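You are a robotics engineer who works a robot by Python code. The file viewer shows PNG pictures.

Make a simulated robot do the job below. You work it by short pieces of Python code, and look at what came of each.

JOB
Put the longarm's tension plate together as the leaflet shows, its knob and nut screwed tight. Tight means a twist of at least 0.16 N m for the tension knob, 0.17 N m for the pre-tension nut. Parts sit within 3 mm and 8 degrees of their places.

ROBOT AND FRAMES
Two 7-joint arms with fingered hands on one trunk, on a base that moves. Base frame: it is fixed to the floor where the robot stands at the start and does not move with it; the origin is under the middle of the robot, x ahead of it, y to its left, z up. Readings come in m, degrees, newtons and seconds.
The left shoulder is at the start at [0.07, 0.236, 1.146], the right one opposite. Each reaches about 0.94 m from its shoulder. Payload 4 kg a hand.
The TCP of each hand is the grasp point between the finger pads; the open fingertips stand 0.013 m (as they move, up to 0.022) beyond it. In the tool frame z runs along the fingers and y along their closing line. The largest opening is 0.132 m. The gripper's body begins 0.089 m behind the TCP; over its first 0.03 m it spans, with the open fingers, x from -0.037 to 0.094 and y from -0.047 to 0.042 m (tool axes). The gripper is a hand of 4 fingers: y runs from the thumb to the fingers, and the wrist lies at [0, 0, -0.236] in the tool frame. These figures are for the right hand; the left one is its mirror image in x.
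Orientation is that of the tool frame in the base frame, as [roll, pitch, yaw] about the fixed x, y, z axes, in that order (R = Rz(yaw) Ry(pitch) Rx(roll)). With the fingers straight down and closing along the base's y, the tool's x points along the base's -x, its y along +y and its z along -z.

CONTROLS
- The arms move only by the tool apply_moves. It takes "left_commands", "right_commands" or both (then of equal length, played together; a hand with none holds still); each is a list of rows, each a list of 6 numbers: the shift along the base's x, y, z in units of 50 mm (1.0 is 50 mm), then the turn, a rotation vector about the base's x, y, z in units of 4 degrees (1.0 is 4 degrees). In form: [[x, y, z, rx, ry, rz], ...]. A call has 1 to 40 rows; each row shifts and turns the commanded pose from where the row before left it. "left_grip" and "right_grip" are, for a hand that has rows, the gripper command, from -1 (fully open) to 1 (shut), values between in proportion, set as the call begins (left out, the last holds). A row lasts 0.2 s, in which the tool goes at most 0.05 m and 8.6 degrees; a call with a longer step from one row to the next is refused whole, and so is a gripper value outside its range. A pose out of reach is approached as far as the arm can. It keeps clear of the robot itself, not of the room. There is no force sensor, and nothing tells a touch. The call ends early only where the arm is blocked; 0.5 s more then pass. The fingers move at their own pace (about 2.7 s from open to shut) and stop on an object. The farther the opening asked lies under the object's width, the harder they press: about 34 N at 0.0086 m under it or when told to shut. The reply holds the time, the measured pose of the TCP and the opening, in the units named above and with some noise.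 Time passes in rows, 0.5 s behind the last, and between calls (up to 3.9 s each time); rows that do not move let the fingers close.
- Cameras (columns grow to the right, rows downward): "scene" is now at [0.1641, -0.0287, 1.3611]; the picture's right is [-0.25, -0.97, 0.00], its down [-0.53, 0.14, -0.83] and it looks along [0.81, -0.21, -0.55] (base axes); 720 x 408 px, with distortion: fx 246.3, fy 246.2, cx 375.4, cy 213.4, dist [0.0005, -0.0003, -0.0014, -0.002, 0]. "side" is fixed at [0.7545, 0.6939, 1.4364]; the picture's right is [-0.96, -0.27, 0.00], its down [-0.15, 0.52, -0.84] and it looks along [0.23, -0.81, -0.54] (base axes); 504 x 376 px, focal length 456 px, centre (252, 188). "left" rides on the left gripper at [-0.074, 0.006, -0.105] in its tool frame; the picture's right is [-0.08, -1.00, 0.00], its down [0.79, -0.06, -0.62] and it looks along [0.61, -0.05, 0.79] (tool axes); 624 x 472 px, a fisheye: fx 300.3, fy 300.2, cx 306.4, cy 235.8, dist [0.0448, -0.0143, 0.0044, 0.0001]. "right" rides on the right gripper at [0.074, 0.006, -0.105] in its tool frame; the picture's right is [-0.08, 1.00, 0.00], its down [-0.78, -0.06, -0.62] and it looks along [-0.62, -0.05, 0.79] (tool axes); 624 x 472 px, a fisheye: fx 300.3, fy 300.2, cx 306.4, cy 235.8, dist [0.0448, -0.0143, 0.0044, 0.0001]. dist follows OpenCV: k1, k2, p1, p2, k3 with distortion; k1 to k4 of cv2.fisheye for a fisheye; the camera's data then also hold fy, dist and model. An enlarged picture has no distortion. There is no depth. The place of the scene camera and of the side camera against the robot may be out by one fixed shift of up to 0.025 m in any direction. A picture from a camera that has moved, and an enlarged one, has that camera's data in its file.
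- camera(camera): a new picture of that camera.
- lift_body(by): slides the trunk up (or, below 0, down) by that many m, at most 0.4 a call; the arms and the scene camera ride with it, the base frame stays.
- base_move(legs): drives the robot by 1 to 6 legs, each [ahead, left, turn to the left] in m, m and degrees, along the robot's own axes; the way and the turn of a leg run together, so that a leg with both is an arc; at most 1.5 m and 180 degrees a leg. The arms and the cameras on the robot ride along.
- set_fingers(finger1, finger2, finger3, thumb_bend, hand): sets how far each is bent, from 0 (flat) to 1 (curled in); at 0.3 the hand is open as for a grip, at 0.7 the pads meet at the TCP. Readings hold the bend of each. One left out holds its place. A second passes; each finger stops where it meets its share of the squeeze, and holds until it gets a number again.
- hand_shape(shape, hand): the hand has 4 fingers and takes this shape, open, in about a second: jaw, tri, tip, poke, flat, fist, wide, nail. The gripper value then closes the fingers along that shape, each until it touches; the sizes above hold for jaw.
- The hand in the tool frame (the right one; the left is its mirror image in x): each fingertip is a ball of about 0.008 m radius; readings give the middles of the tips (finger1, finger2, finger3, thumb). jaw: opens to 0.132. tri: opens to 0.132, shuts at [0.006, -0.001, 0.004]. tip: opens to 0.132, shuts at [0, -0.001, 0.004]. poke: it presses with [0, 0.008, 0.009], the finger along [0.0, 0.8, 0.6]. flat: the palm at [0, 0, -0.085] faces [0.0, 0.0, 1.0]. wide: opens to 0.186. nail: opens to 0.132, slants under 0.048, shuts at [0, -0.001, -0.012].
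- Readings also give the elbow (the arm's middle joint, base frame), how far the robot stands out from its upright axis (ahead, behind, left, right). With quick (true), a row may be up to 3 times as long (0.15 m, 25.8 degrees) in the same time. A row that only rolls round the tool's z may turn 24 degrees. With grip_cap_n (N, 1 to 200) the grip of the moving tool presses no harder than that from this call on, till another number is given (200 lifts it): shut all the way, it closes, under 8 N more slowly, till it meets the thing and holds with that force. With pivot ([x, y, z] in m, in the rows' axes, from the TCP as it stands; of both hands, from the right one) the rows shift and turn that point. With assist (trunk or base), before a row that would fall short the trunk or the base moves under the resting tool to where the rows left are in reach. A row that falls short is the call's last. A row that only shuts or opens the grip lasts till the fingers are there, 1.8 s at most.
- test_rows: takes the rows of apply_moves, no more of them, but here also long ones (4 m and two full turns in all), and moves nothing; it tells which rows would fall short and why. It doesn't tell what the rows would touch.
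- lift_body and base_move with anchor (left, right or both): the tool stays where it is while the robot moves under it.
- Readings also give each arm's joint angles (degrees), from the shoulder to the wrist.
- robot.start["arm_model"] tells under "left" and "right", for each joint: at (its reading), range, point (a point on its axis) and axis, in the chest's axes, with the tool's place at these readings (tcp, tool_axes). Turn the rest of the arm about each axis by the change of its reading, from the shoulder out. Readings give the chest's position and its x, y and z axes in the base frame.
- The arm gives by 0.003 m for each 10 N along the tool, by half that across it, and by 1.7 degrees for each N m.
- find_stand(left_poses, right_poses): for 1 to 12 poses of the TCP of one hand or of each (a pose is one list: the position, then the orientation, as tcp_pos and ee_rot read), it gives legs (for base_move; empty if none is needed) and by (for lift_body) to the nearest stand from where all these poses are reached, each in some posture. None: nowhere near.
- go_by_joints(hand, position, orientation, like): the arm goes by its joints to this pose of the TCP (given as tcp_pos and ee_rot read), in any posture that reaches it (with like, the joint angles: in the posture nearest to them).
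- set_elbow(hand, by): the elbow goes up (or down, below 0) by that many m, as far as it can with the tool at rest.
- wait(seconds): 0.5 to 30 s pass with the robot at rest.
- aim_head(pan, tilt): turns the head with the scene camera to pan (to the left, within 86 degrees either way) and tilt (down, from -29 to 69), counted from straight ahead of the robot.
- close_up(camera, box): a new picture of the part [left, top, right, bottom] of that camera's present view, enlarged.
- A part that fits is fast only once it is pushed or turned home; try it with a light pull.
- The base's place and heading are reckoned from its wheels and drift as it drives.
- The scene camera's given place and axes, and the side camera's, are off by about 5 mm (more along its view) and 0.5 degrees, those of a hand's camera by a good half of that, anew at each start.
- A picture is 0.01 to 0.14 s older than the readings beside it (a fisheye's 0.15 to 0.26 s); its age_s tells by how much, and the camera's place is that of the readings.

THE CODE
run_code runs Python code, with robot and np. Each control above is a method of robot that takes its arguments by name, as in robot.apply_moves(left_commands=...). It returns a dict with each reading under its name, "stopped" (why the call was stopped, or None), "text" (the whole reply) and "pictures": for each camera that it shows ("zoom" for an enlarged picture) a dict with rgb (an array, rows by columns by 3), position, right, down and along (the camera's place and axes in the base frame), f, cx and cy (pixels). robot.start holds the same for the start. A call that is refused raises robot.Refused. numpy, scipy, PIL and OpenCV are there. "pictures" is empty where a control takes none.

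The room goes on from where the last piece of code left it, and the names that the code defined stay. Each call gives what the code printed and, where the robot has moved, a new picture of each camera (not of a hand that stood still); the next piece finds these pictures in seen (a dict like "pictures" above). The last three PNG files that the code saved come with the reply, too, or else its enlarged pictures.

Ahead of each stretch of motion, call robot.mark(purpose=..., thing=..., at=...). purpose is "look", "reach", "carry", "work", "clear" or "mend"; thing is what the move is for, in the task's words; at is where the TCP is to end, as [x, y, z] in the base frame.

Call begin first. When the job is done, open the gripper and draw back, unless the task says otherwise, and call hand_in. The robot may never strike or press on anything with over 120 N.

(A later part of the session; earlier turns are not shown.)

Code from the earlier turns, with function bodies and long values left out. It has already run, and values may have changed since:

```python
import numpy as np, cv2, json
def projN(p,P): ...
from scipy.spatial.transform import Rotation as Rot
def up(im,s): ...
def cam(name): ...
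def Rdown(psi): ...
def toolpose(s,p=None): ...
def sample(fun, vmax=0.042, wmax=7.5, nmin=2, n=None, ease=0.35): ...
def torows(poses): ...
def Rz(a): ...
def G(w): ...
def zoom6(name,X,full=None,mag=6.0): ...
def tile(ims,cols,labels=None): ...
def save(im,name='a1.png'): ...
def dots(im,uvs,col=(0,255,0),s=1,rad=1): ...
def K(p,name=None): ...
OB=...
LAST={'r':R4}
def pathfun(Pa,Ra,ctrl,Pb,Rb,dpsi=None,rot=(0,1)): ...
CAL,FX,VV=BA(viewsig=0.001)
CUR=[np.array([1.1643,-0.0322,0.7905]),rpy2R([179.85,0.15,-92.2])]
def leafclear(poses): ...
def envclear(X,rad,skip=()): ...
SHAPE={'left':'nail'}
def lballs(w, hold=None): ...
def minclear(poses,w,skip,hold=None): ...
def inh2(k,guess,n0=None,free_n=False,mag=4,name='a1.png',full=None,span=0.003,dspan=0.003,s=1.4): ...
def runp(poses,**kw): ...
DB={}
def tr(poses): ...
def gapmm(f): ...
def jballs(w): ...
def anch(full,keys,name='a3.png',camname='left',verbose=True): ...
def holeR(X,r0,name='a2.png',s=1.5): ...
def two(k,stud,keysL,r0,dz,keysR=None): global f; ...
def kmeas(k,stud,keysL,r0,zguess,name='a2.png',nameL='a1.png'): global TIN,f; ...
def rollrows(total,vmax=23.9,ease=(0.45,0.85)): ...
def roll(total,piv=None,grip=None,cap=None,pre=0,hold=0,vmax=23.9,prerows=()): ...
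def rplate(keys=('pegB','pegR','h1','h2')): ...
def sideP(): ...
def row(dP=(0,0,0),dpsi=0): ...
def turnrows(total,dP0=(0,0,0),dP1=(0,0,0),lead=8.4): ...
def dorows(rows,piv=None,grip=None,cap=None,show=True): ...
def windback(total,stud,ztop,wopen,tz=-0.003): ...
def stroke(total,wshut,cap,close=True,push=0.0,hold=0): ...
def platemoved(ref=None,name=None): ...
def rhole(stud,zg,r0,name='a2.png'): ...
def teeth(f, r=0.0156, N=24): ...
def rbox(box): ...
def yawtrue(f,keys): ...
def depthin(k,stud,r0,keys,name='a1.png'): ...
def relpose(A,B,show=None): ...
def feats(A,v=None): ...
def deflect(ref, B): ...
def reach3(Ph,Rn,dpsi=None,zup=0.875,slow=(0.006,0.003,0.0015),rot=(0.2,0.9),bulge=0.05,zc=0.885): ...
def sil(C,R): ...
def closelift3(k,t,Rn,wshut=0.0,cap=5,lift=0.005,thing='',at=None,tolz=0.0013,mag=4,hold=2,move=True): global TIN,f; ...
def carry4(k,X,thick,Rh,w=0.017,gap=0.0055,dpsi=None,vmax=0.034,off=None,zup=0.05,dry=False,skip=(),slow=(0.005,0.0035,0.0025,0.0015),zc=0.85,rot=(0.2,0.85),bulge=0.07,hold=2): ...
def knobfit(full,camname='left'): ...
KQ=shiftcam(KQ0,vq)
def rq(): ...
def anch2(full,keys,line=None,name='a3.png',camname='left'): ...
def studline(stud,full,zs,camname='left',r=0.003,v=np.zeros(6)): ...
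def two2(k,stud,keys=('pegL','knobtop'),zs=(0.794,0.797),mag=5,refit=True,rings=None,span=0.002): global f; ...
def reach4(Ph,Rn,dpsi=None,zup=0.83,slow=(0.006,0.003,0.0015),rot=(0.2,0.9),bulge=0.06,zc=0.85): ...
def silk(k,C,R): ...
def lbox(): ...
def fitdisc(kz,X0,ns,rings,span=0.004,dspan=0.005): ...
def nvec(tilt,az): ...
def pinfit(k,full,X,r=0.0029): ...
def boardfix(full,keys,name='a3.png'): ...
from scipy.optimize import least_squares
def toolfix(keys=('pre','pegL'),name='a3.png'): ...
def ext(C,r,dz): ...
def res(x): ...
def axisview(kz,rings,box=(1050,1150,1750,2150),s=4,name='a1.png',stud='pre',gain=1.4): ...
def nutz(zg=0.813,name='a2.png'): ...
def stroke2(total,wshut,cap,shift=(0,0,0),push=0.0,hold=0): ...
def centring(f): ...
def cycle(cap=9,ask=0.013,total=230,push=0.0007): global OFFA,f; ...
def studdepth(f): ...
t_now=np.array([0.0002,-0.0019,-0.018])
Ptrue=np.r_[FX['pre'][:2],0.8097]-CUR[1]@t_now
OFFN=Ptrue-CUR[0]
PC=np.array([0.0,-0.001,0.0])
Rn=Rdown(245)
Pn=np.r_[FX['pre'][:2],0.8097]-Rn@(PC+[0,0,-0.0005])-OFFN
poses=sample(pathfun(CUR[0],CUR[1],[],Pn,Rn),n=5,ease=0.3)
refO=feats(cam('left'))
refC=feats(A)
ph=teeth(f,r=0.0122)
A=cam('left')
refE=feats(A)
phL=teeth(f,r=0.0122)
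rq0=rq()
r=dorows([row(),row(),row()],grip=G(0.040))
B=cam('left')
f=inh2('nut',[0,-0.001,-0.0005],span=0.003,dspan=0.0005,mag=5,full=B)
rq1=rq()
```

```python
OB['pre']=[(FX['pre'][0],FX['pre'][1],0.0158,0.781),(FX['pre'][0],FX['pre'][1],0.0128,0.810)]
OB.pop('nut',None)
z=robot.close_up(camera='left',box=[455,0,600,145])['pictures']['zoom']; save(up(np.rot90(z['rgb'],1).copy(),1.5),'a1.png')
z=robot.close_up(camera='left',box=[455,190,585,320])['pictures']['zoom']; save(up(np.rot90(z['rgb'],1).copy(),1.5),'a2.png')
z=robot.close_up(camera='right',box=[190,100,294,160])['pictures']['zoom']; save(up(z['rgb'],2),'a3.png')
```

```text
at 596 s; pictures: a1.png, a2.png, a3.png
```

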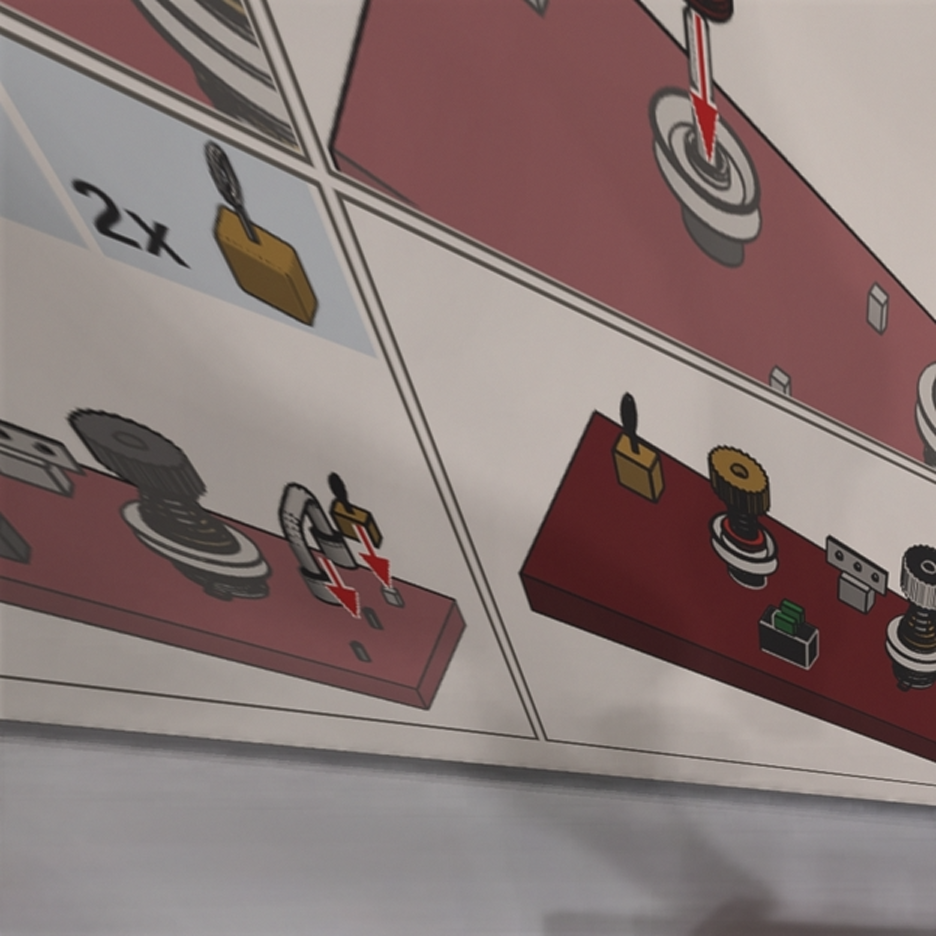

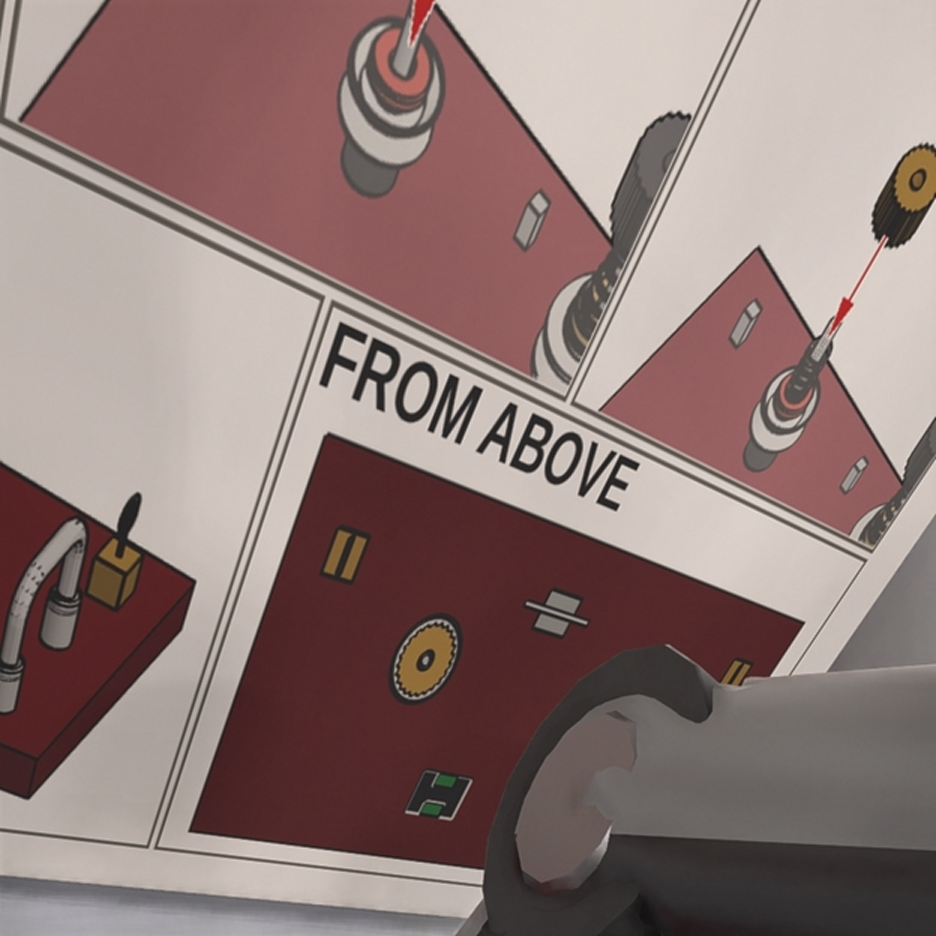

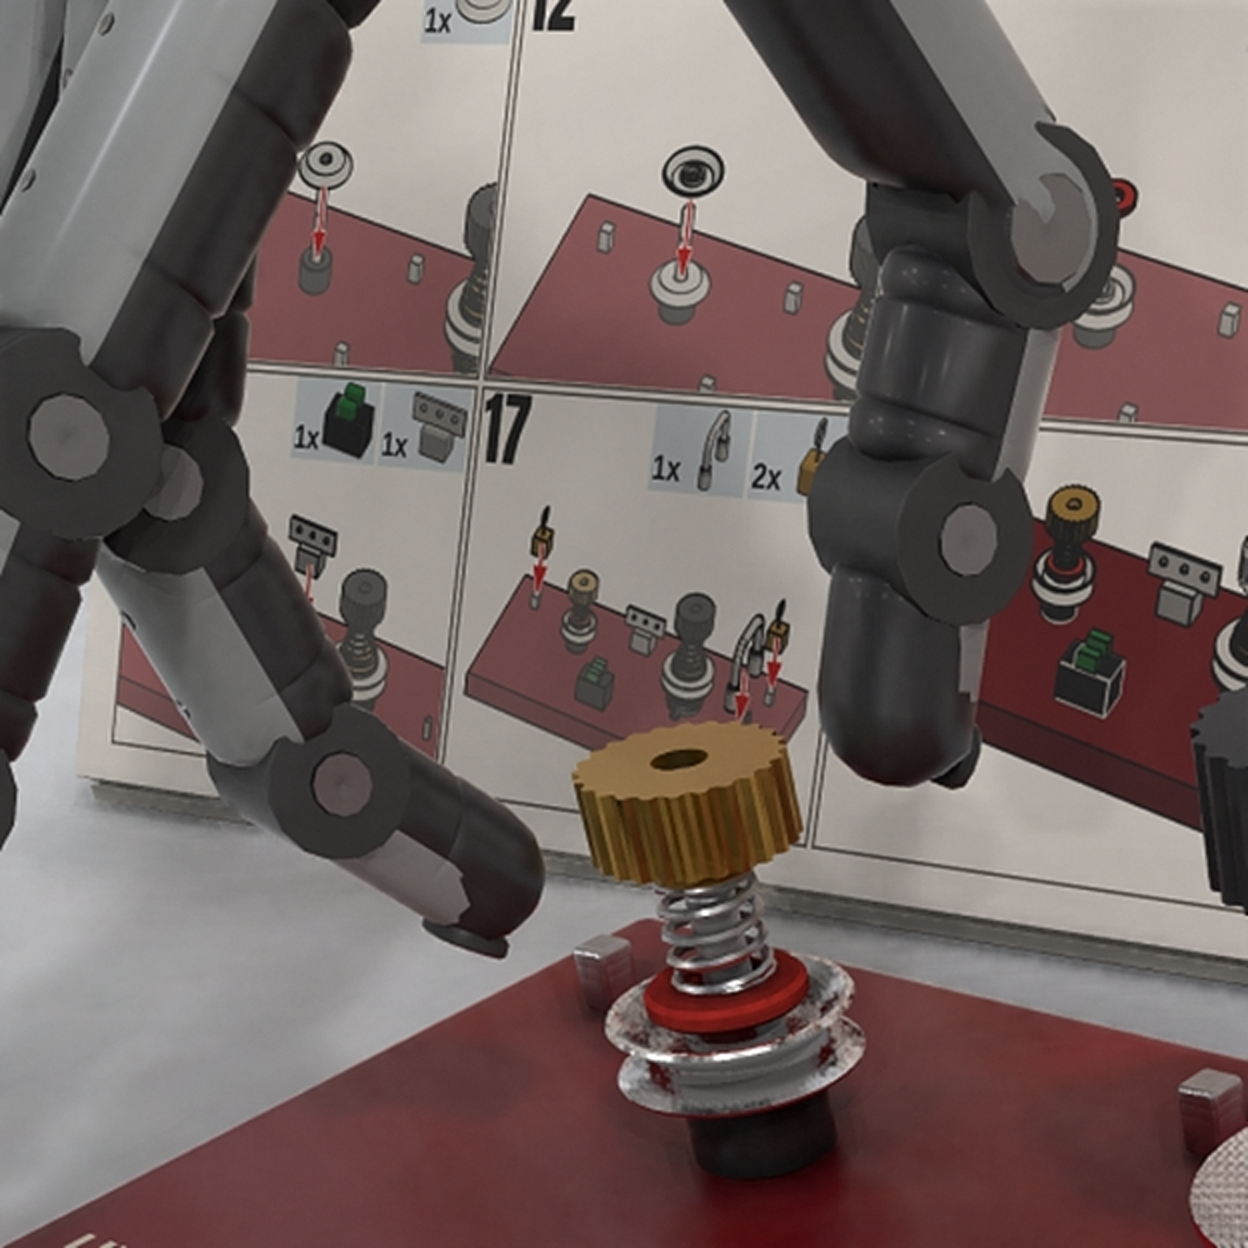

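```python
def clr(P,R,w,skip=()):
    B=lballs(w); return envclear(np.array(P)+B[:,:3]@R.T,B[:,3],skip),leafclear([(np.array(P),R)])
print('pick',clr([1.2102,-0.0028,0.7667],Rdown(299.5),0.032,('sensor','desk')))
print('place F',clr(np.r_[FX['pegF'][:2],0.7785],Rdown(247.5),0.032,('pegF','plate')))
print('place B',[(p,clr(np.r_[FX['pegB'][:2],0.7785],Rdown(p),0.030,('pegB','plate'))) for p in (67.5,157.5,247.5,337.5)])
print('place L',[(p,clr(np.r_[FX['pegL'][:2],0.7785],Rdown(p),0.028,('pegL','plate'))) for p in (67.5,157.5,247.5,337.5)])
print('place R',[(p,clr(np.r_[FX['pegR'][:2],0.7785],Rdown(p),0.028,('pegR','plate'))) for p in (67.5,157.5,247.5,337.5)])
H=0.5*(FX['h1']+FX['h2'])
print('place H',[(p,clr(np.r_[H[:2],0.815],Rdown(p),0.022,('h1','h2','plate'))) for p in (67.5,157.5,247.5,337.5)])
Rw=Rdown(299.5); Pg=np.array([1.2102,-0.0028,0.7670])-Rw@np.array([0,-0.001,0])-np.array([0.0005,-0.001,0.0003]); Ph=Pg+[0,0,0.014]
poses=reach4(Ph,Rw,zup=0.84,bulge=0.05,slow=(0.007,0.004,0.002))
print(len(poses),minclear(poses[1:],0.04,('sensor',)),tr(poses)); print(np.array([p[0] for p in poses]).round(3))
```

```text
pick ((0.0085, 'pin_felt2'), np.float64(0.224))
place F ((0.0134, 'pre'), np.float64(0.108))
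place B [(67.5, ((0.022, 'desk'), np.float64(-0.007))), (157.5, ((-0.0062, 'pre'), np.float64(0.034))), (247.5, ((-0.0004, 'pegF'), np.float64(0.046))), (337.5, ((-0.0105, 'main'), np.float64(0.06)))]
place L [(67.5, ((0.022, 'desk'), np.float64(-0.008))), (157.5, ((0.0013, 'pre'), np.float64(0.029))), (247.5, ((0.022, 'desk'), np.float64(0.041))), (337.5, ((-0.007, 'pre'), np.float64(0.054)))]
place R [(67.5, ((-0.0019, 'h1'), np.float64(0.001))), (157.5, ((-0.0105, 'main'), np.float64(0.046))), (247.5, ((-0.0014, 'h1'), np.float64(0.059))), (337.5, ((-0.0089, 'bench'), np.float64(0.083)))]
place H [(67.5, ((0.0323, 'main'), np.float64(0.067))), (157.5, ((-0.0085, 'main'), np.float64(0.112))), (247.5, ((0.0308, 'main'), np.float64(0.124))), (337.5, ((-0.0085, 'bench'), np.float64(0.149)))]
21 (0.0102, 'pre') every row is in reach
[[ 0.901 -0.504  0.809]
 [ 0.901 -0.504  0.822]
 [ 0.906 -0.492  0.841]
 [ 0.92  -0.459  0.847]
 [ 0.939 -0.419  0.849]
 [ 0.958 -0.379  0.849]
 [ 0.979 -0.34   0.849]
 [ 1.    -0.301  0.848]
 [ 1.023 -0.263  0.846]
 [ 1.046 -0.225  0.845]
 [ 1.069 -0.188  0.843]
 [ 1.094 -0.151  0.841]
 [ 1.119 -0.115  0.838]
 [ 1.145 -0.08   0.834]
 [ 1.172 -0.045  0.829]
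 [ 1.195 -0.017  0.821]
 [ 1.208 -0.003  0.806]
 [ 1.209 -0.002  0.794]
 [ 1.209 -0.002  0.787]
 [ 1.209 -0.002  0.783]
 [ 1.209 -0.002  0.781]]
at 596 s; pictures: scene, side
```

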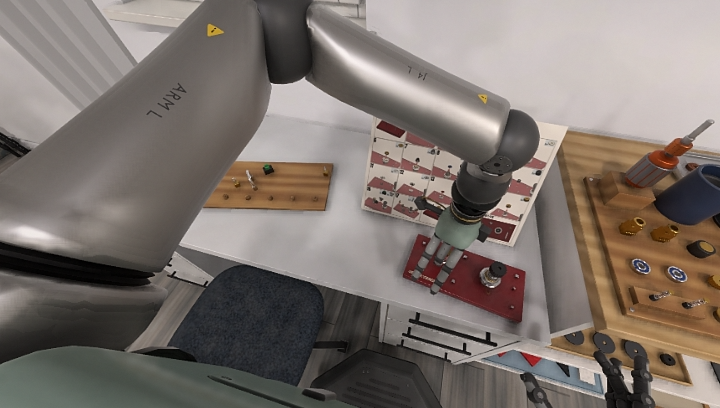

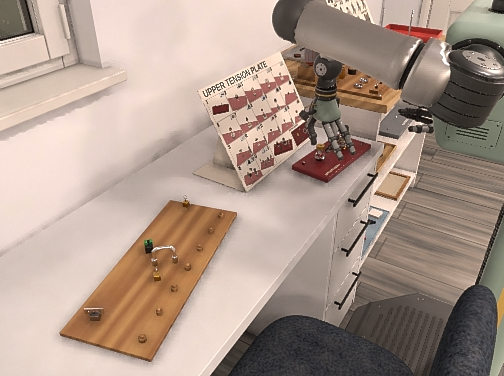

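```python
def Ry_(d): return Rot.from_euler('y',d,degrees=True).as_matrix()
Xg=np.array([1.215,0.209,0.7622])
for lean in (0,3,5,7):
    Rw=Rdown(197.6)@Ry_(-lean)
    Pg=Xg-Rw@np.array([0,-0.001,0.0045])
    Ph=Pg+[0,0,0.02]
    poses=reach4(Ph,Rw,zup=0.84,bulge=0.07,slow=(0.007,0.004,0.002)); poses.append((Pg-[0,0,0.002],Rw))
    print(lean,'tool z',Rw[:,2].round(3),len(poses),minclear(poses[1:],0.03,('guide','desk')),robot.test_rows(left_commands=torows(poses))['text'].split('\n')[0][:300])
ims=[]
for tag in ('conehover','knobhover','domehover','domeflat','nuthover'):
    ims.append(DB[(tag,'guide')]['rgb'])
z=zoom6('side',Xg,mag=6); ims.append(cv2.resize(z['rgb'][110:270,172:332],(624,624),interpolation=cv2.INTER_CUBIC))
save(cv2.resize(tile(ims,3),None,fx=0.75,fy=0.75),'a1.png')
```

```text
0 tool z [-0.  0. -1.] 26 (0.0065, 'pre') left hand would fall short: row 19, 20 (row 19: joint 3 at its end (1 is at the shoulder); short by 0.011 m and 0.0 degrees; another posture of the arm reaches the last pose; with assist the robot looks for a place from which the rows are in reach)
3 tool z [ 0.05   0.016 -0.999] 26 (0.0065, 'pre') left hand would fall short: row 20 (row 20: joint 3 at its end (1 is at the shoulder); short by 0.013 m and 0.0 degrees; another posture of the arm reaches the last pose; with assist the robot looks for a place from which the rows are in reach)
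5 tool z [ 0.083  0.026 -0.996] 26 (0.0065, 'pre') every row is in reach
7 tool z [ 0.116  0.037 -0.993] 26 (0.0065, 'pre') every row is in reach
at 596 s; pictures: scene, side, a1.png
```

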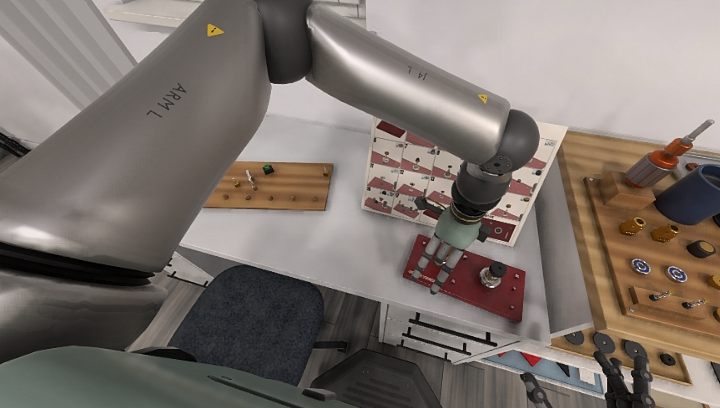

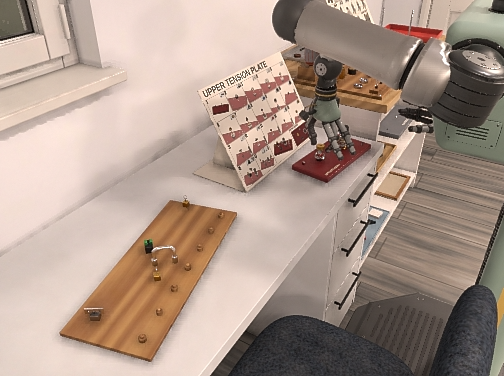

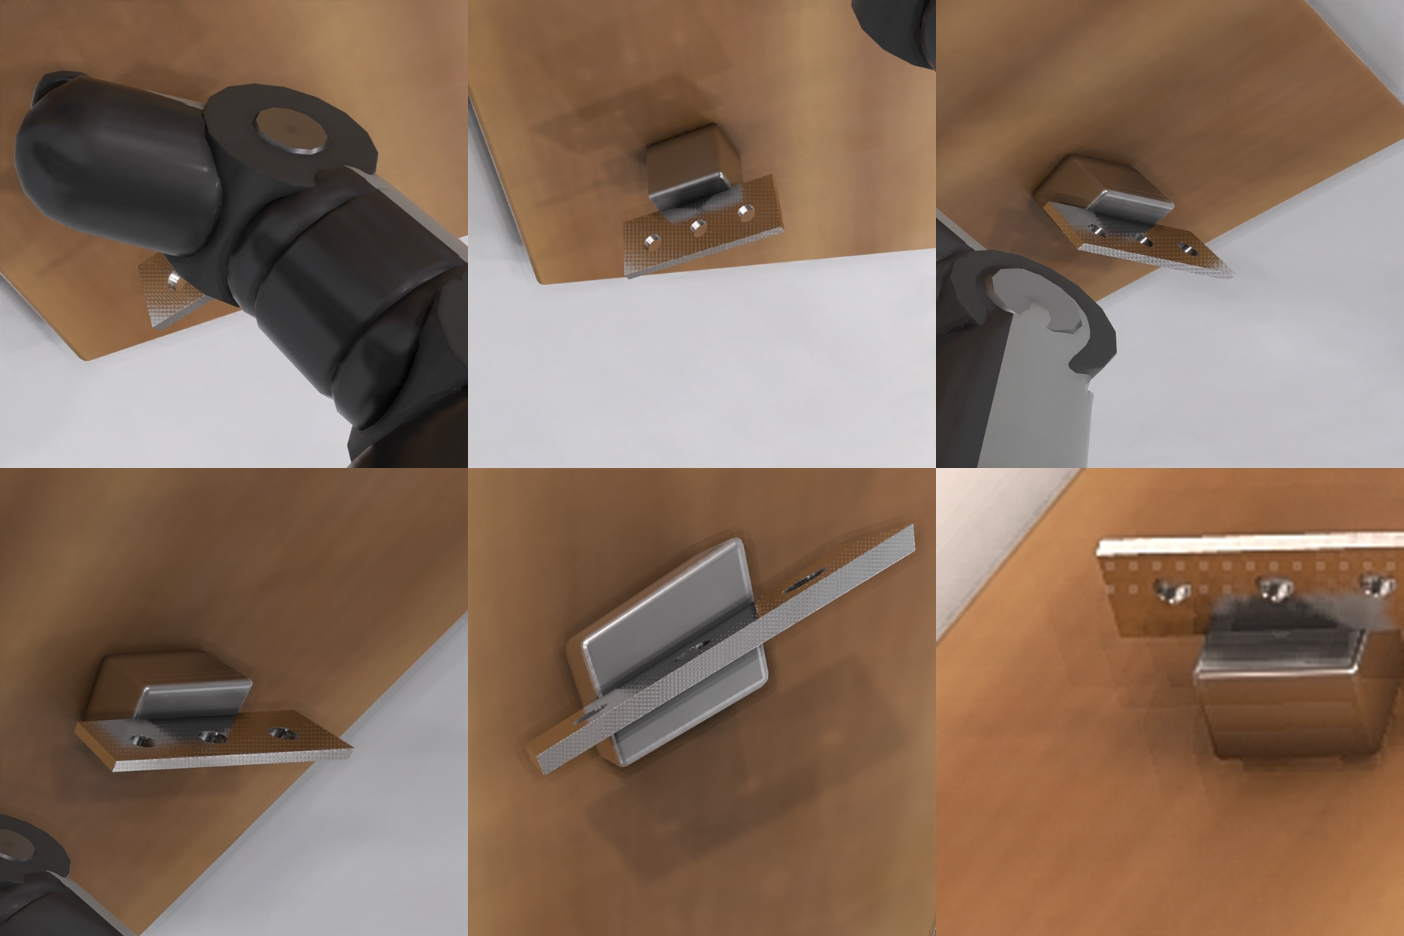

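```python
def boxsamples(boxes,step=0.0009,margin=0.0012):
    # boxes: (cx,cy,z0,lx,ly,lz); samples in unit-box coordinates so that sizes can vary
    out=[]
    for bi,b in enumerate(boxes):
        L=np.array(b[3:])
        for ax in range(3):
            o=[i for i in range(3) if i!=ax]; m=min(margin/L[ax],0.3); n=max(2,int(L[ax]*(1-2*m)/step))
            for s1 in (-1,1):
                for s2 in (-1,1):
                    for u in np.linspace(-0.5+m,0.5-m,n):
                        p=np.zeros(3); p[ax]=u; p[o[0]]=s1*0.5; p[o[1]]=s2*0.5
                        out.append((bi,ax,o[0],s1,o[1],s2,*p))
    return np.array(out)
def boxpts(S,boxes):
    B=np.array(boxes)[S[:,0].astype(int)]; c=np.c_[B[:,0],B[:,1],B[:,2]+B[:,5]/2]; return c+S[:,6:9]*B[:,3:6]
def visible(S,boxes,C,R,kz,occl=None):
    p=boxpts(S,boxes); o=R.T@(np.array(kz['position'])-C); v=o-p; idx=np.arange(len(S))
    a=v[idx,S[:,2].astype(int)]*S[:,3]; b=v[idx,S[:,4].astype(int)]*S[:,5]; vis=(a>0)|(b>0); sil=(a>0)^(b>0)
    for bi,bx in enumerate(boxes):
        c=np.array([bx[0],bx[1],bx[2]+bx[5]/2]); h=np.array(bx[3:])/2-1e-5
        t1=(c-h-p)/v; t2=(c+h-p)/v; tn=np.minimum(t1,t2).max(1); tf=np.maximum(t1,t2).min(1)
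        vis&=~((tn<tf)&(tf>0.002)&(S[:,0]!=bi))
    if occl is not None:
        W=C+p@R.T; d=np.array(kz['position'])-W; d/=np.linalg.norm(d,axis=1)[:,None]
        for x in occl:
            w=x[:3]-W; t=np.maximum((w*d).sum(1),0); vis&=np.linalg.norm(w-t[:,None]*d,axis=1)>x[3]
    return vis,sil
def edgefind(kz,W,T,d,sg=1.0):
    key=('G',sg)
    if key not in kz:
        g=cv2.GaussianBlur(np.sqrt(kz['rgb'].astype(np.float32)+4)*16,(0,0),sg); kz[key]=(cv2.Sobel(g,cv2.CV_32F,1,0)/8,cv2.Sobel(g,cv2.CV_32F,0,1)/8)
    uv,_=projN(kz,W); u2,_=projN(kz,W+T*0.0005); t=u2-uv; t/=np.linalg.norm(t,axis=1)[:,None]+1e-9; n=np.c_[-t[:,1],t[:,0]]
    ss=np.arange(-d,d+0.01,0.25); acc=0
    for k in (-3,0,3):
        Q=uv[:,None,:]+ss[None,:,None]*n[:,None,:]+k*t[:,None,:]-0.5; mx=Q[...,0].astype(np.float32); my=Q[...,1].astype(np.float32)
        acc=acc+cv2.remap(kz[key][0],mx,my,cv2.INTER_LINEAR)*n[:,0,None,None]+cv2.remap(kz[key][1],mx,my,cv2.INTER_LINEAR)*n[:,1,None,None]
    g=np.linalg.norm(acc/3,axis=2); sc=g/(g+4)*np.exp(-0.25*(ss/d)**2); j=sc.argmax(1); gm=g[np.arange(len(j)),j]
    H,Wd=kz['rgb'].shape[:2]; ok=(j>0)&(j<len(ss)-1)&(uv[:,0]>3)&(uv[:,0]<Wd-3)&(uv[:,1]>3)&(uv[:,1]<H-3)
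    return uv+ss[j][:,None]*n,n,ok*gm/(gm+3)
def drawbox(kz,boxes,C,R,s=1.4,col=(0,255,0),occl=None,gain=1.0):
    S=boxsamples(boxes); vis,_=visible(S,boxes,C,R,kz,occl); im=up(np.clip(kz['rgb']*gain,0,255).astype(np.uint8),s); uv,_=projN(kz,C+boxpts(S,boxes)[vis]@R.T); dots(im,[tuple(x) for x in uv],s=s,col=col,rad=1); return im
def rapid(views,model,x0,sig,sched=(14,9,6,4,3,2.5),occl=None,silw=1.0,crw=0.6):
    # model(x,i) -> boxes,C,R for view i
    x=np.array(x0,float); x0=x.copy(); sig=np.array(sig,float); S=boxsamples(model(x,0)[0])
    for d in sched:
        D=[]
        for i,kz in enumerate(views):
            bx,C,R=model(x,i); vis,sil=visible(S,bx,C,R,kz,occl); Sv=S[vis]
            q,n,w=edgefind(kz,C+boxpts(Sv,bx)@R.T,R.T[Sv[:,1].astype(int)],d); D.append((Sv,q,n,w*np.where(sil[vis],silw,crw)))
        def res(x):
            out=[(x-x0)/sig]
            for i,(kz,(Sv,q,n,w)) in enumerate(zip(views,D)):
                bx,C,R=model(x,i); out.append(((projN(kz,C+boxpts(Sv,bx)@R.T)[0]-q)*n).sum(1)*w/1.5)
            return np.concatenate(out)
        s=least_squares(res,x,x_scale=sig,loss='cauchy',f_scale=max(d/4,0.7)); x=s.x
    return x,np.median(abs(s.fun[len(x):]))
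def gbox(d): return [(0,0,0,d[0],d[1],d[2]),(0,0,d[2],d[3],d[4],d[5])]
views=[DB[(t,'guide')] for t in ('knobhover','domehover','domeflat','nuthover')]
d0=np.array([0.019,0.015,0.0135,0.037,0.0024,0.013])
ims=[drawbox(kz,gbox(d0),np.array([1.215,0.209,0.7497]),Rz(17.6),s=1) for kz in views]
save(tile(ims,2),'a1.png')
```

```text
at 596 s; pictures: a1.png
```

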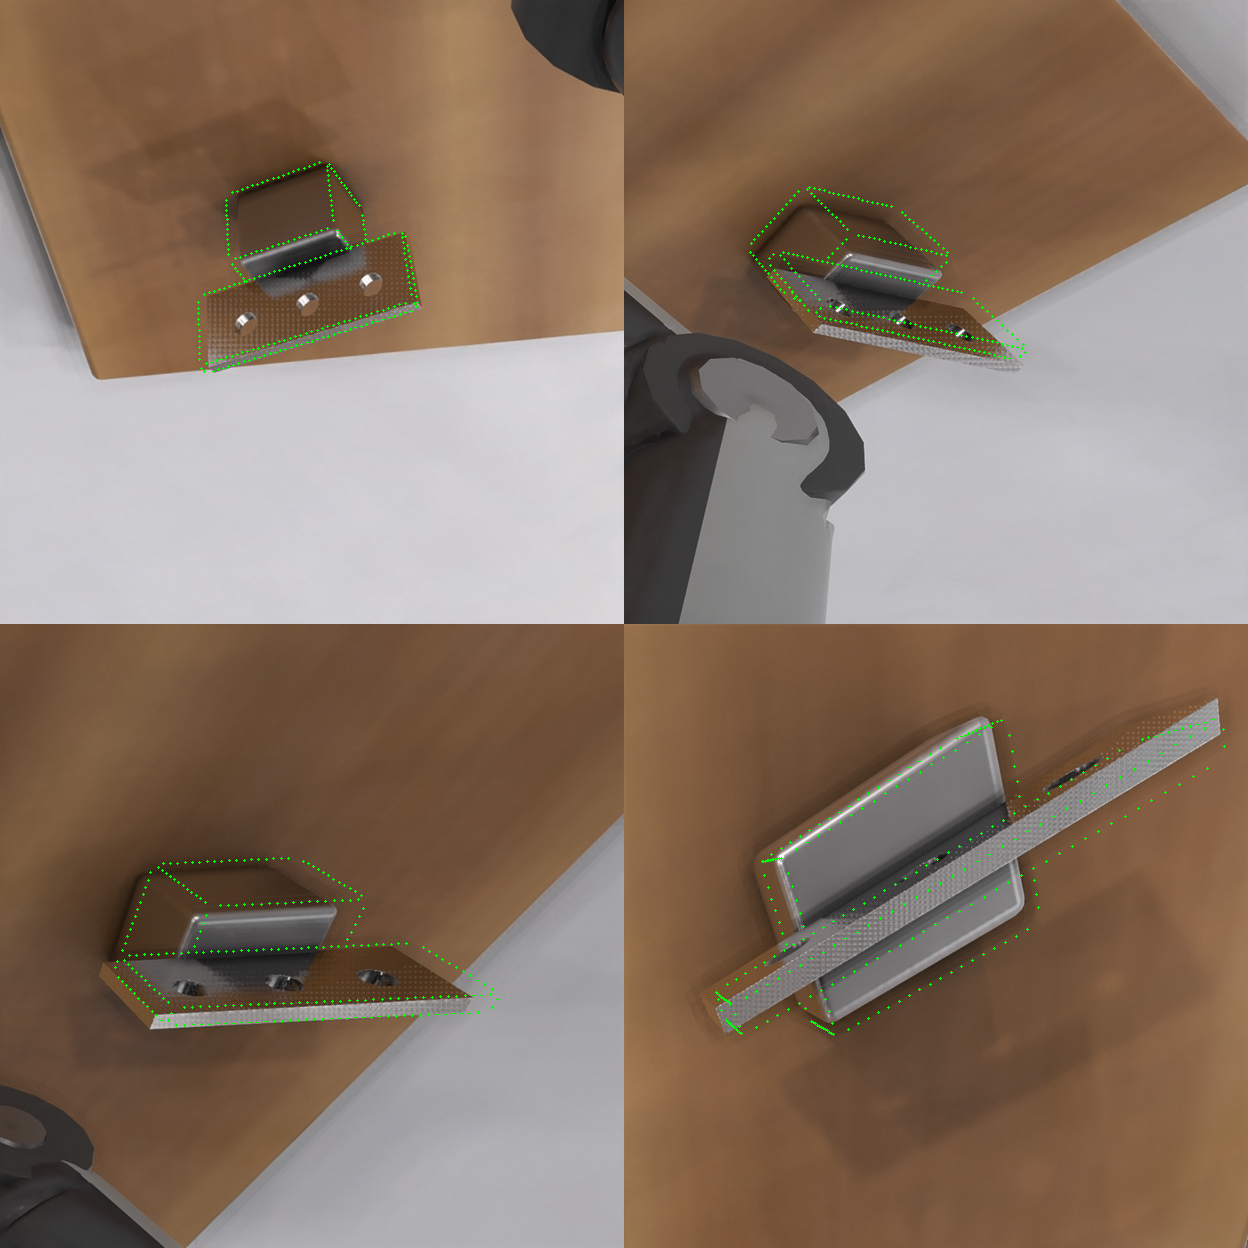

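```python
def coarse(kz,boxes,C,R,span=0.004,occl=None,sg=2.0,yaws=(0,)):
    g=cv2.GaussianBlur(np.sqrt(kz['rgb'].astype(np.float32)+4)*16,(0,0),sg); gx=cv2.Sobel(g,cv2.CV_32F,1,0)/8; gy=cv2.Sobel(g,cv2.CV_32F,0,1)/8
    S=boxsamples(boxes); best=(-1,)
    d=C-np.array(kz['position']); d/=np.linalg.norm(d); e1=np.cross(d,[0.2,0.9,0.1]); e1/=np.linalg.norm(e1); e2=np.cross(d,e1); gr=np.arange(-span,span+1e-6,0.00025)
    for yw in yaws:
        Ry=R@Rz(yw); vis,sil=visible(S,boxes,C,Ry,kz,occl); W=C+boxpts(S,boxes)[vis]@Ry.T; T=Ry.T[S[vis,1].astype(int)]
        uv,_=projN(kz,W); t=projN(kz,W+T*0.0005)[0]-uv; t/=np.linalg.norm(t,axis=1)[:,None]+1e-9; n=np.c_[-t[:,1],t[:,0]]
        J1=(projN(kz,W+e1*0.001)[0]-uv)*1e3; J2=(projN(kz,W+e2*0.001)[0]-uv)*1e3
        for a in gr:
            Q=uv[None]+a*J1[None]+gr[:,None,None]*J2[None]-0.5; mx=Q[...,0].astype(np.float32); my=Q[...,1].astype(np.float32)
            v=np.linalg.norm(cv2.remap(gx,mx,my,cv2.INTER_LINEAR)*n[None,:,0,None]+cv2.remap(gy,mx,my,cv2.INTER_LINEAR)*n[None,:,1,None],axis=2); s=(v/(v+3)).mean(1)
            if s.max()>best[0]: best=(s.max(),a*e1+gr[s.argmax()]*e2,yw)
    return best
def fitdims(views,mk_,d0,C0,yaw0,name='a1.png',dsig=0.001):
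    offs=[coarse(kz,mk_(d0),C0,Rz(yaw0))[1] for kz in views]; nd=len(d0); nv_=len(views)
    model=lambda x,i:(mk_(x[:nd]),C0+x[nd+1+3*i:nd+4+3*i],Rz(x[nd]))
    x,e=rapid(views,model,np.r_[d0,yaw0,np.concatenate(offs)],np.r_[[dsig]*nd,3,[0.0015]*(3*nv_)])
    O=x[nd+1:].reshape(-1,3); print('dims',(x[:nd]*1e3).round(2),'yaw',x[nd].round(1),'C',(C0+O.mean(0)).round(4),'res',round(e,2)); print((O*1e3).round(1))
    save(tile([drawbox(kz,*model(x,i),s=1) for i,kz in enumerate(views)],2),name); return x[:nd],x[nd],C0+O.mean(0)
dG,yawG,CG=fitdims(views,gbox,d0,np.array([1.215,0.209,0.7497]),17.6)
def sbox(d): return [(0,0,0,d[0],d[1],d[2]),(0,d[6],d[2],d[3],d[4],d[5]),(0,-d[6],d[2],d[3],d[4],d[5])]
vs=[DB[(t,'sensor')] for t in ('goldhover','bluehover','spacerhover','nuthover')]
dS,yawS,CS=fitdims(vs,sbox,np.array([0.026,0.018,0.017,0.011,0.005,0.009,0.0055]),np.array([1.2102,-0.0028,0.7497]),119.5,name='a2.png',dsig=0.0015)
def pbox(d): return [(0,0,0,d[0],d[0],d[1])]
vp=[DB[(t,'pig1')] for t in ('goldhover','bluehover','domehover','nuthover')]
save(tile([drawbox(kz,pbox([0.014,0.014]),np.array([1.1497,0.0789,0.7497]),Rz(30),s=1) for kz in vp],2),'a3.png')
```

```text
dims [17.58 13.9  13.91 36.26  2.01 13.01] yaw 18.6 C [1.2143 0.2083 0.7504] res 0.15
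[[-1.  -0.4 -0. ]
 [ 0.9 -1.9  1.1]
 [-0.5 -1.5 -1.9]
 [-2.2  1.   3.8]]
dims [27.93 17.65 17.3  11.31  5.69  8.04  6.  ] yaw 119.9 C [ 1.2116 -0.0047  0.7497] res 0.17
[[-0.5 -0.7  0.2]
 [ 8.3 -7.2 -4.3]
 [-1.4  0.   0.4]
 [-0.6  0.1  3.6]]
at 596 s; pictures: a1.png, a2.png, a3.png
```

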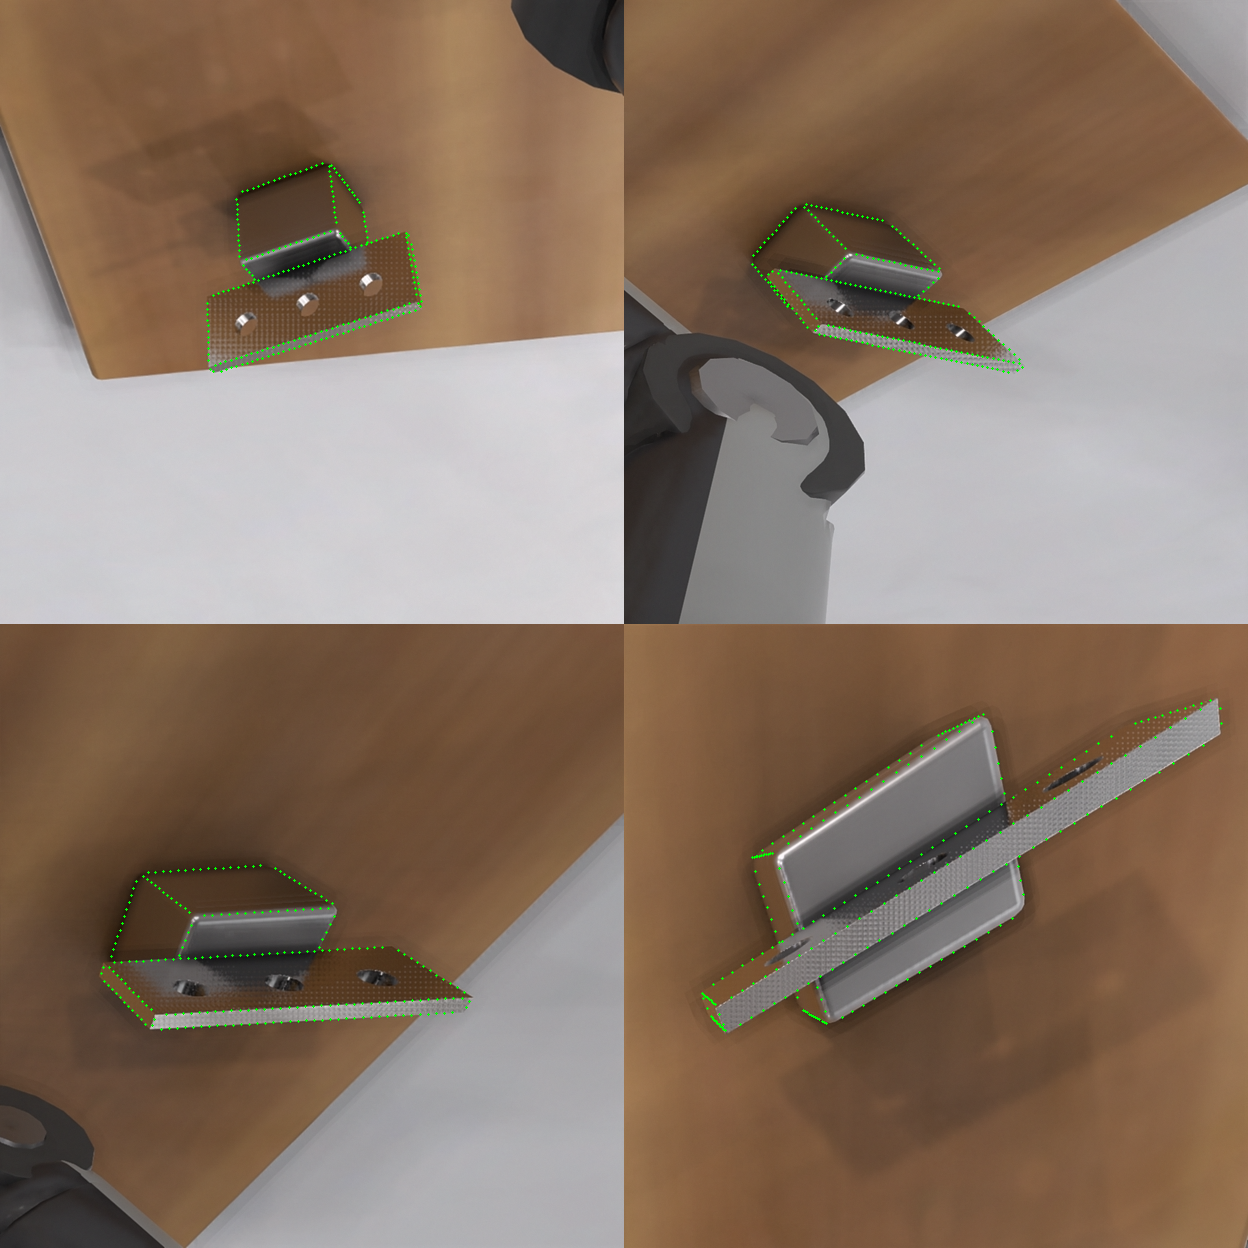

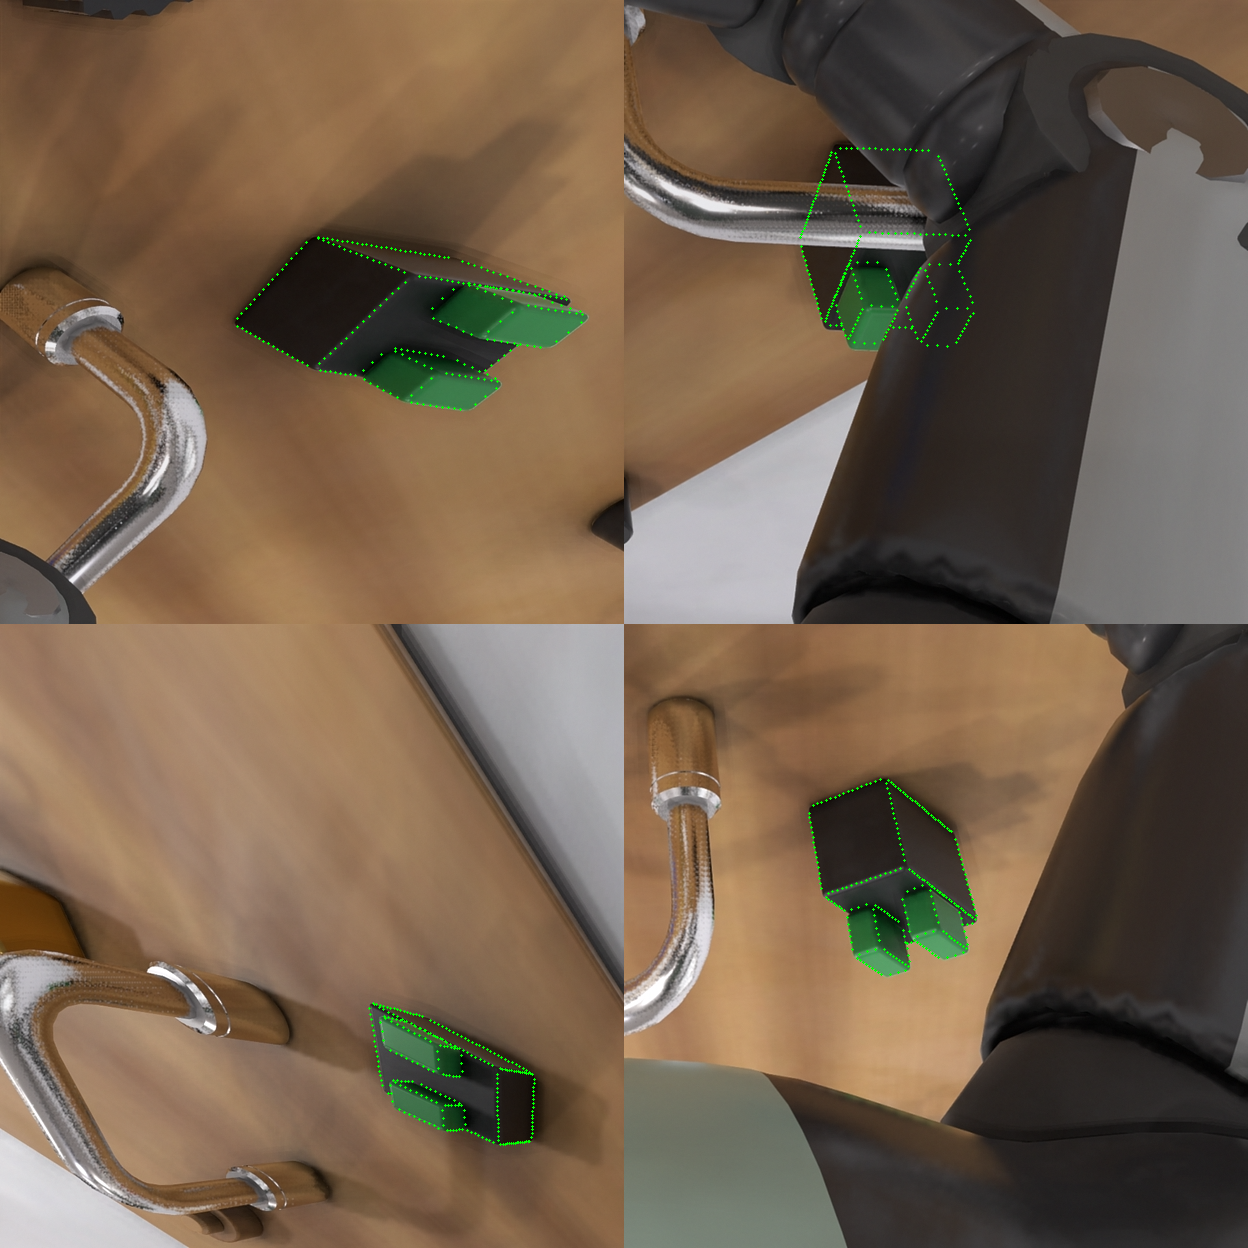

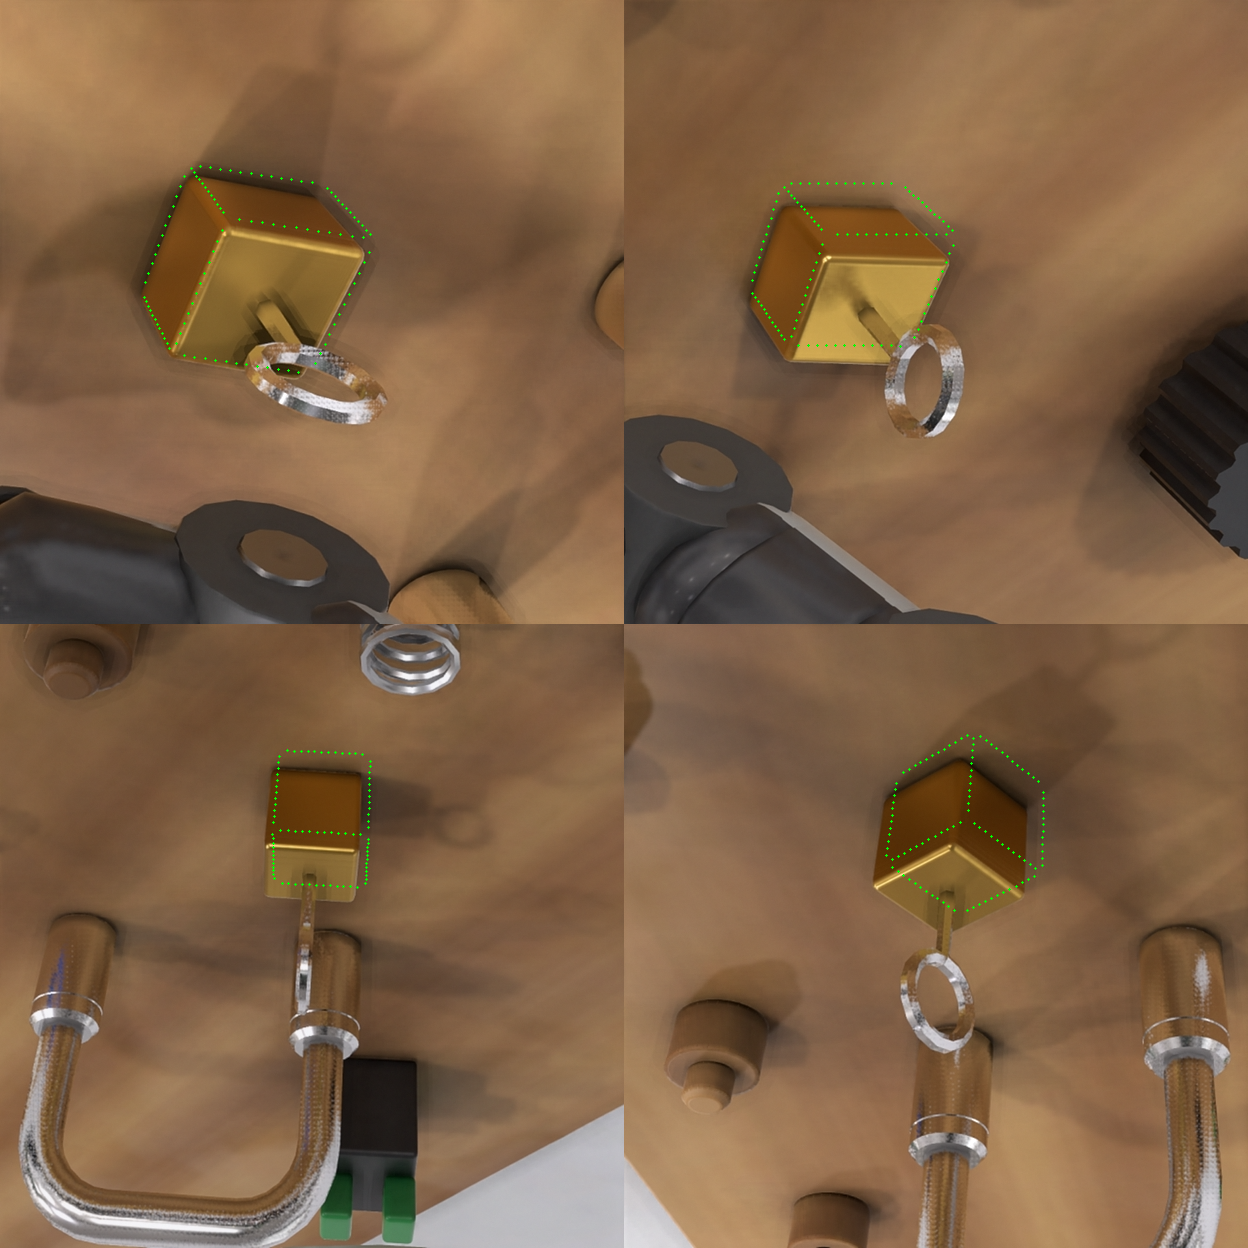

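```python
MODEL={'guide':gbox([0.0177,0.0139,0.0139,0.0362,0.002,0.013]),'sensor':sbox([0.0279,0.0177,0.0173,0.0113,0.0057,0.008,0.006]),'pig':pbox([0.0138,0.0139])}
def fingerballs(Pt,Rt):
    tp=np.array(LAST['r']['left_fingertips']); out=[]
    for p,dv,rr in ((tp[1],[0,0.017,-0.017],0.0085),(tp[3],[0,-0.010,-0.021],0.0095)):
        if SHAPE['left']=='nail': dv=[0,0.023,-0.004] if dv[1]>0 else [0,-0.021,-0.0095]
        for s in (0,0.33,0.66,1,1.4): out.append(np.r_[Pt+Rt@(p+s*np.array(dv)),rr+0.0008*s])
    return np.array(out)
def inbox(k,t,Rrel,free=True,span=0.003,mag=5,name='a1.png',yaws=(0,),full=None,zsig=0.002,gain=1.0,upright=False):
    # t: base centre of the part in the tool frame, Rrel: its axes in the tool frame
    full=full or cam('left'); Pt,Rt=toolpose('left',full); bx=MODEL[k]; C=Pt+Rt@np.array(t,float); R=Rt@Rrel
    if upright: R=Rz(np.degrees(np.arctan2(R[1,0],R[0,0])))
    kz=K(zoom6('left',C+R@[0,0,0.012],full,mag)); oc=fingerballs(Pt,Rt)
    s,dC,yw=coarse(kz,bx,C,R,span,oc,yaws=yaws); R=R@Rz(yw)
    d=C-np.array(kz['position']); d/=np.linalg.norm(d); dC=dC-d*dC[2]/d[2]; C=C+dC   # keep the guessed height
    model=lambda x,i:(bx,C+x[:3],Rot.from_rotvec(np.radians(x[3:])).as_matrix()@R)
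    a=3 if free else 0.05
    x,e=rapid([kz],model,np.zeros(6),[0.002,0.002,zsig,a,a,3],sched=(8,5,3.5,2.5),occl=oc); _,C,R=model(x,0)
    f=dict(C=C,Rw=R,t=Rt.T@(C-Pt),Rrel=Rt.T@R,kz=kz,full=full,P=Pt,R=Rt,n=R[:,2],oc=oc,k=k)
    yt=np.degrees(np.arctan2(f['Rrel'][1,0],f['Rrel'][0,0]))
    print(k,'base in tool',f['t'],'yaw in tool',round(yt,1),'world yaw',round(np.degrees(np.arctan2(R[1,0],R[0,0])),1),'n',np.degrees(R[:2,2]).round(1),'C',C,'score',round(s,2),'res',round(e,2))
    if name: save(drawbox(kz,bx,C,R,occl=oc,gain=gain),name)
    return f
Cg=np.array([1.2147,0.2082,0.7497]); yg=18.6
Rw=Rdown(180+yg)@Ry_(-5.5)
ball=np.array([0,-0.001,0.004])   # pinch point in the tool frame
Pg=Cg+[0,0,0.0117]-Rw@ball-np.array([0.0005,-0.0005,0.0003])
Ph=Pg+[0,0,0.014]
poses=reach4(Ph,Rw,zup=0.84,bulge=0.07,slow=(0.009,0.005,0.002))
c=minclear(poses[1:],0.034,('guide','desk')); print(len(poses),c,tr(poses)); assert c[0]>0.002
robot.mark(purpose='reach',thing='three-hole guide',at=[float(x) for x in Pg])
r=runp(poses,hold=2,grip=G(0.032))
f=inbox('guide',Rw.T@(Cg-Ph-np.array([0.0005,-0.0005,0.0003])),Rw.T@Rz(yg),free=False,span=0.005,upright=True)
```

```text
25 (0.0076, 'pre') every row is in reach
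rows 26 t 601.8 stopped None P [1.2149 0.207  0.7801] err mm [ 1.34 -2.53  1.  ] rpy [-179.76    5.44 -161.41] w 0.0327 tips [-0.0002, 0.0243, 0.005] [0.0006, -0.0248, 0.0027] q [91.8, 46.3, -142.8, 22.9, -58.1, 44.9, -155.0]
guide base in tool [0.0039 0.0005 0.03  ] yaw in tool -179.9 world yaw 18.5 n [0.  0.1] C [1.2137 0.207  0.7498] score 0.74 res 0.14
at 602 s; pictures: scene, right, left, side, a1.png
```

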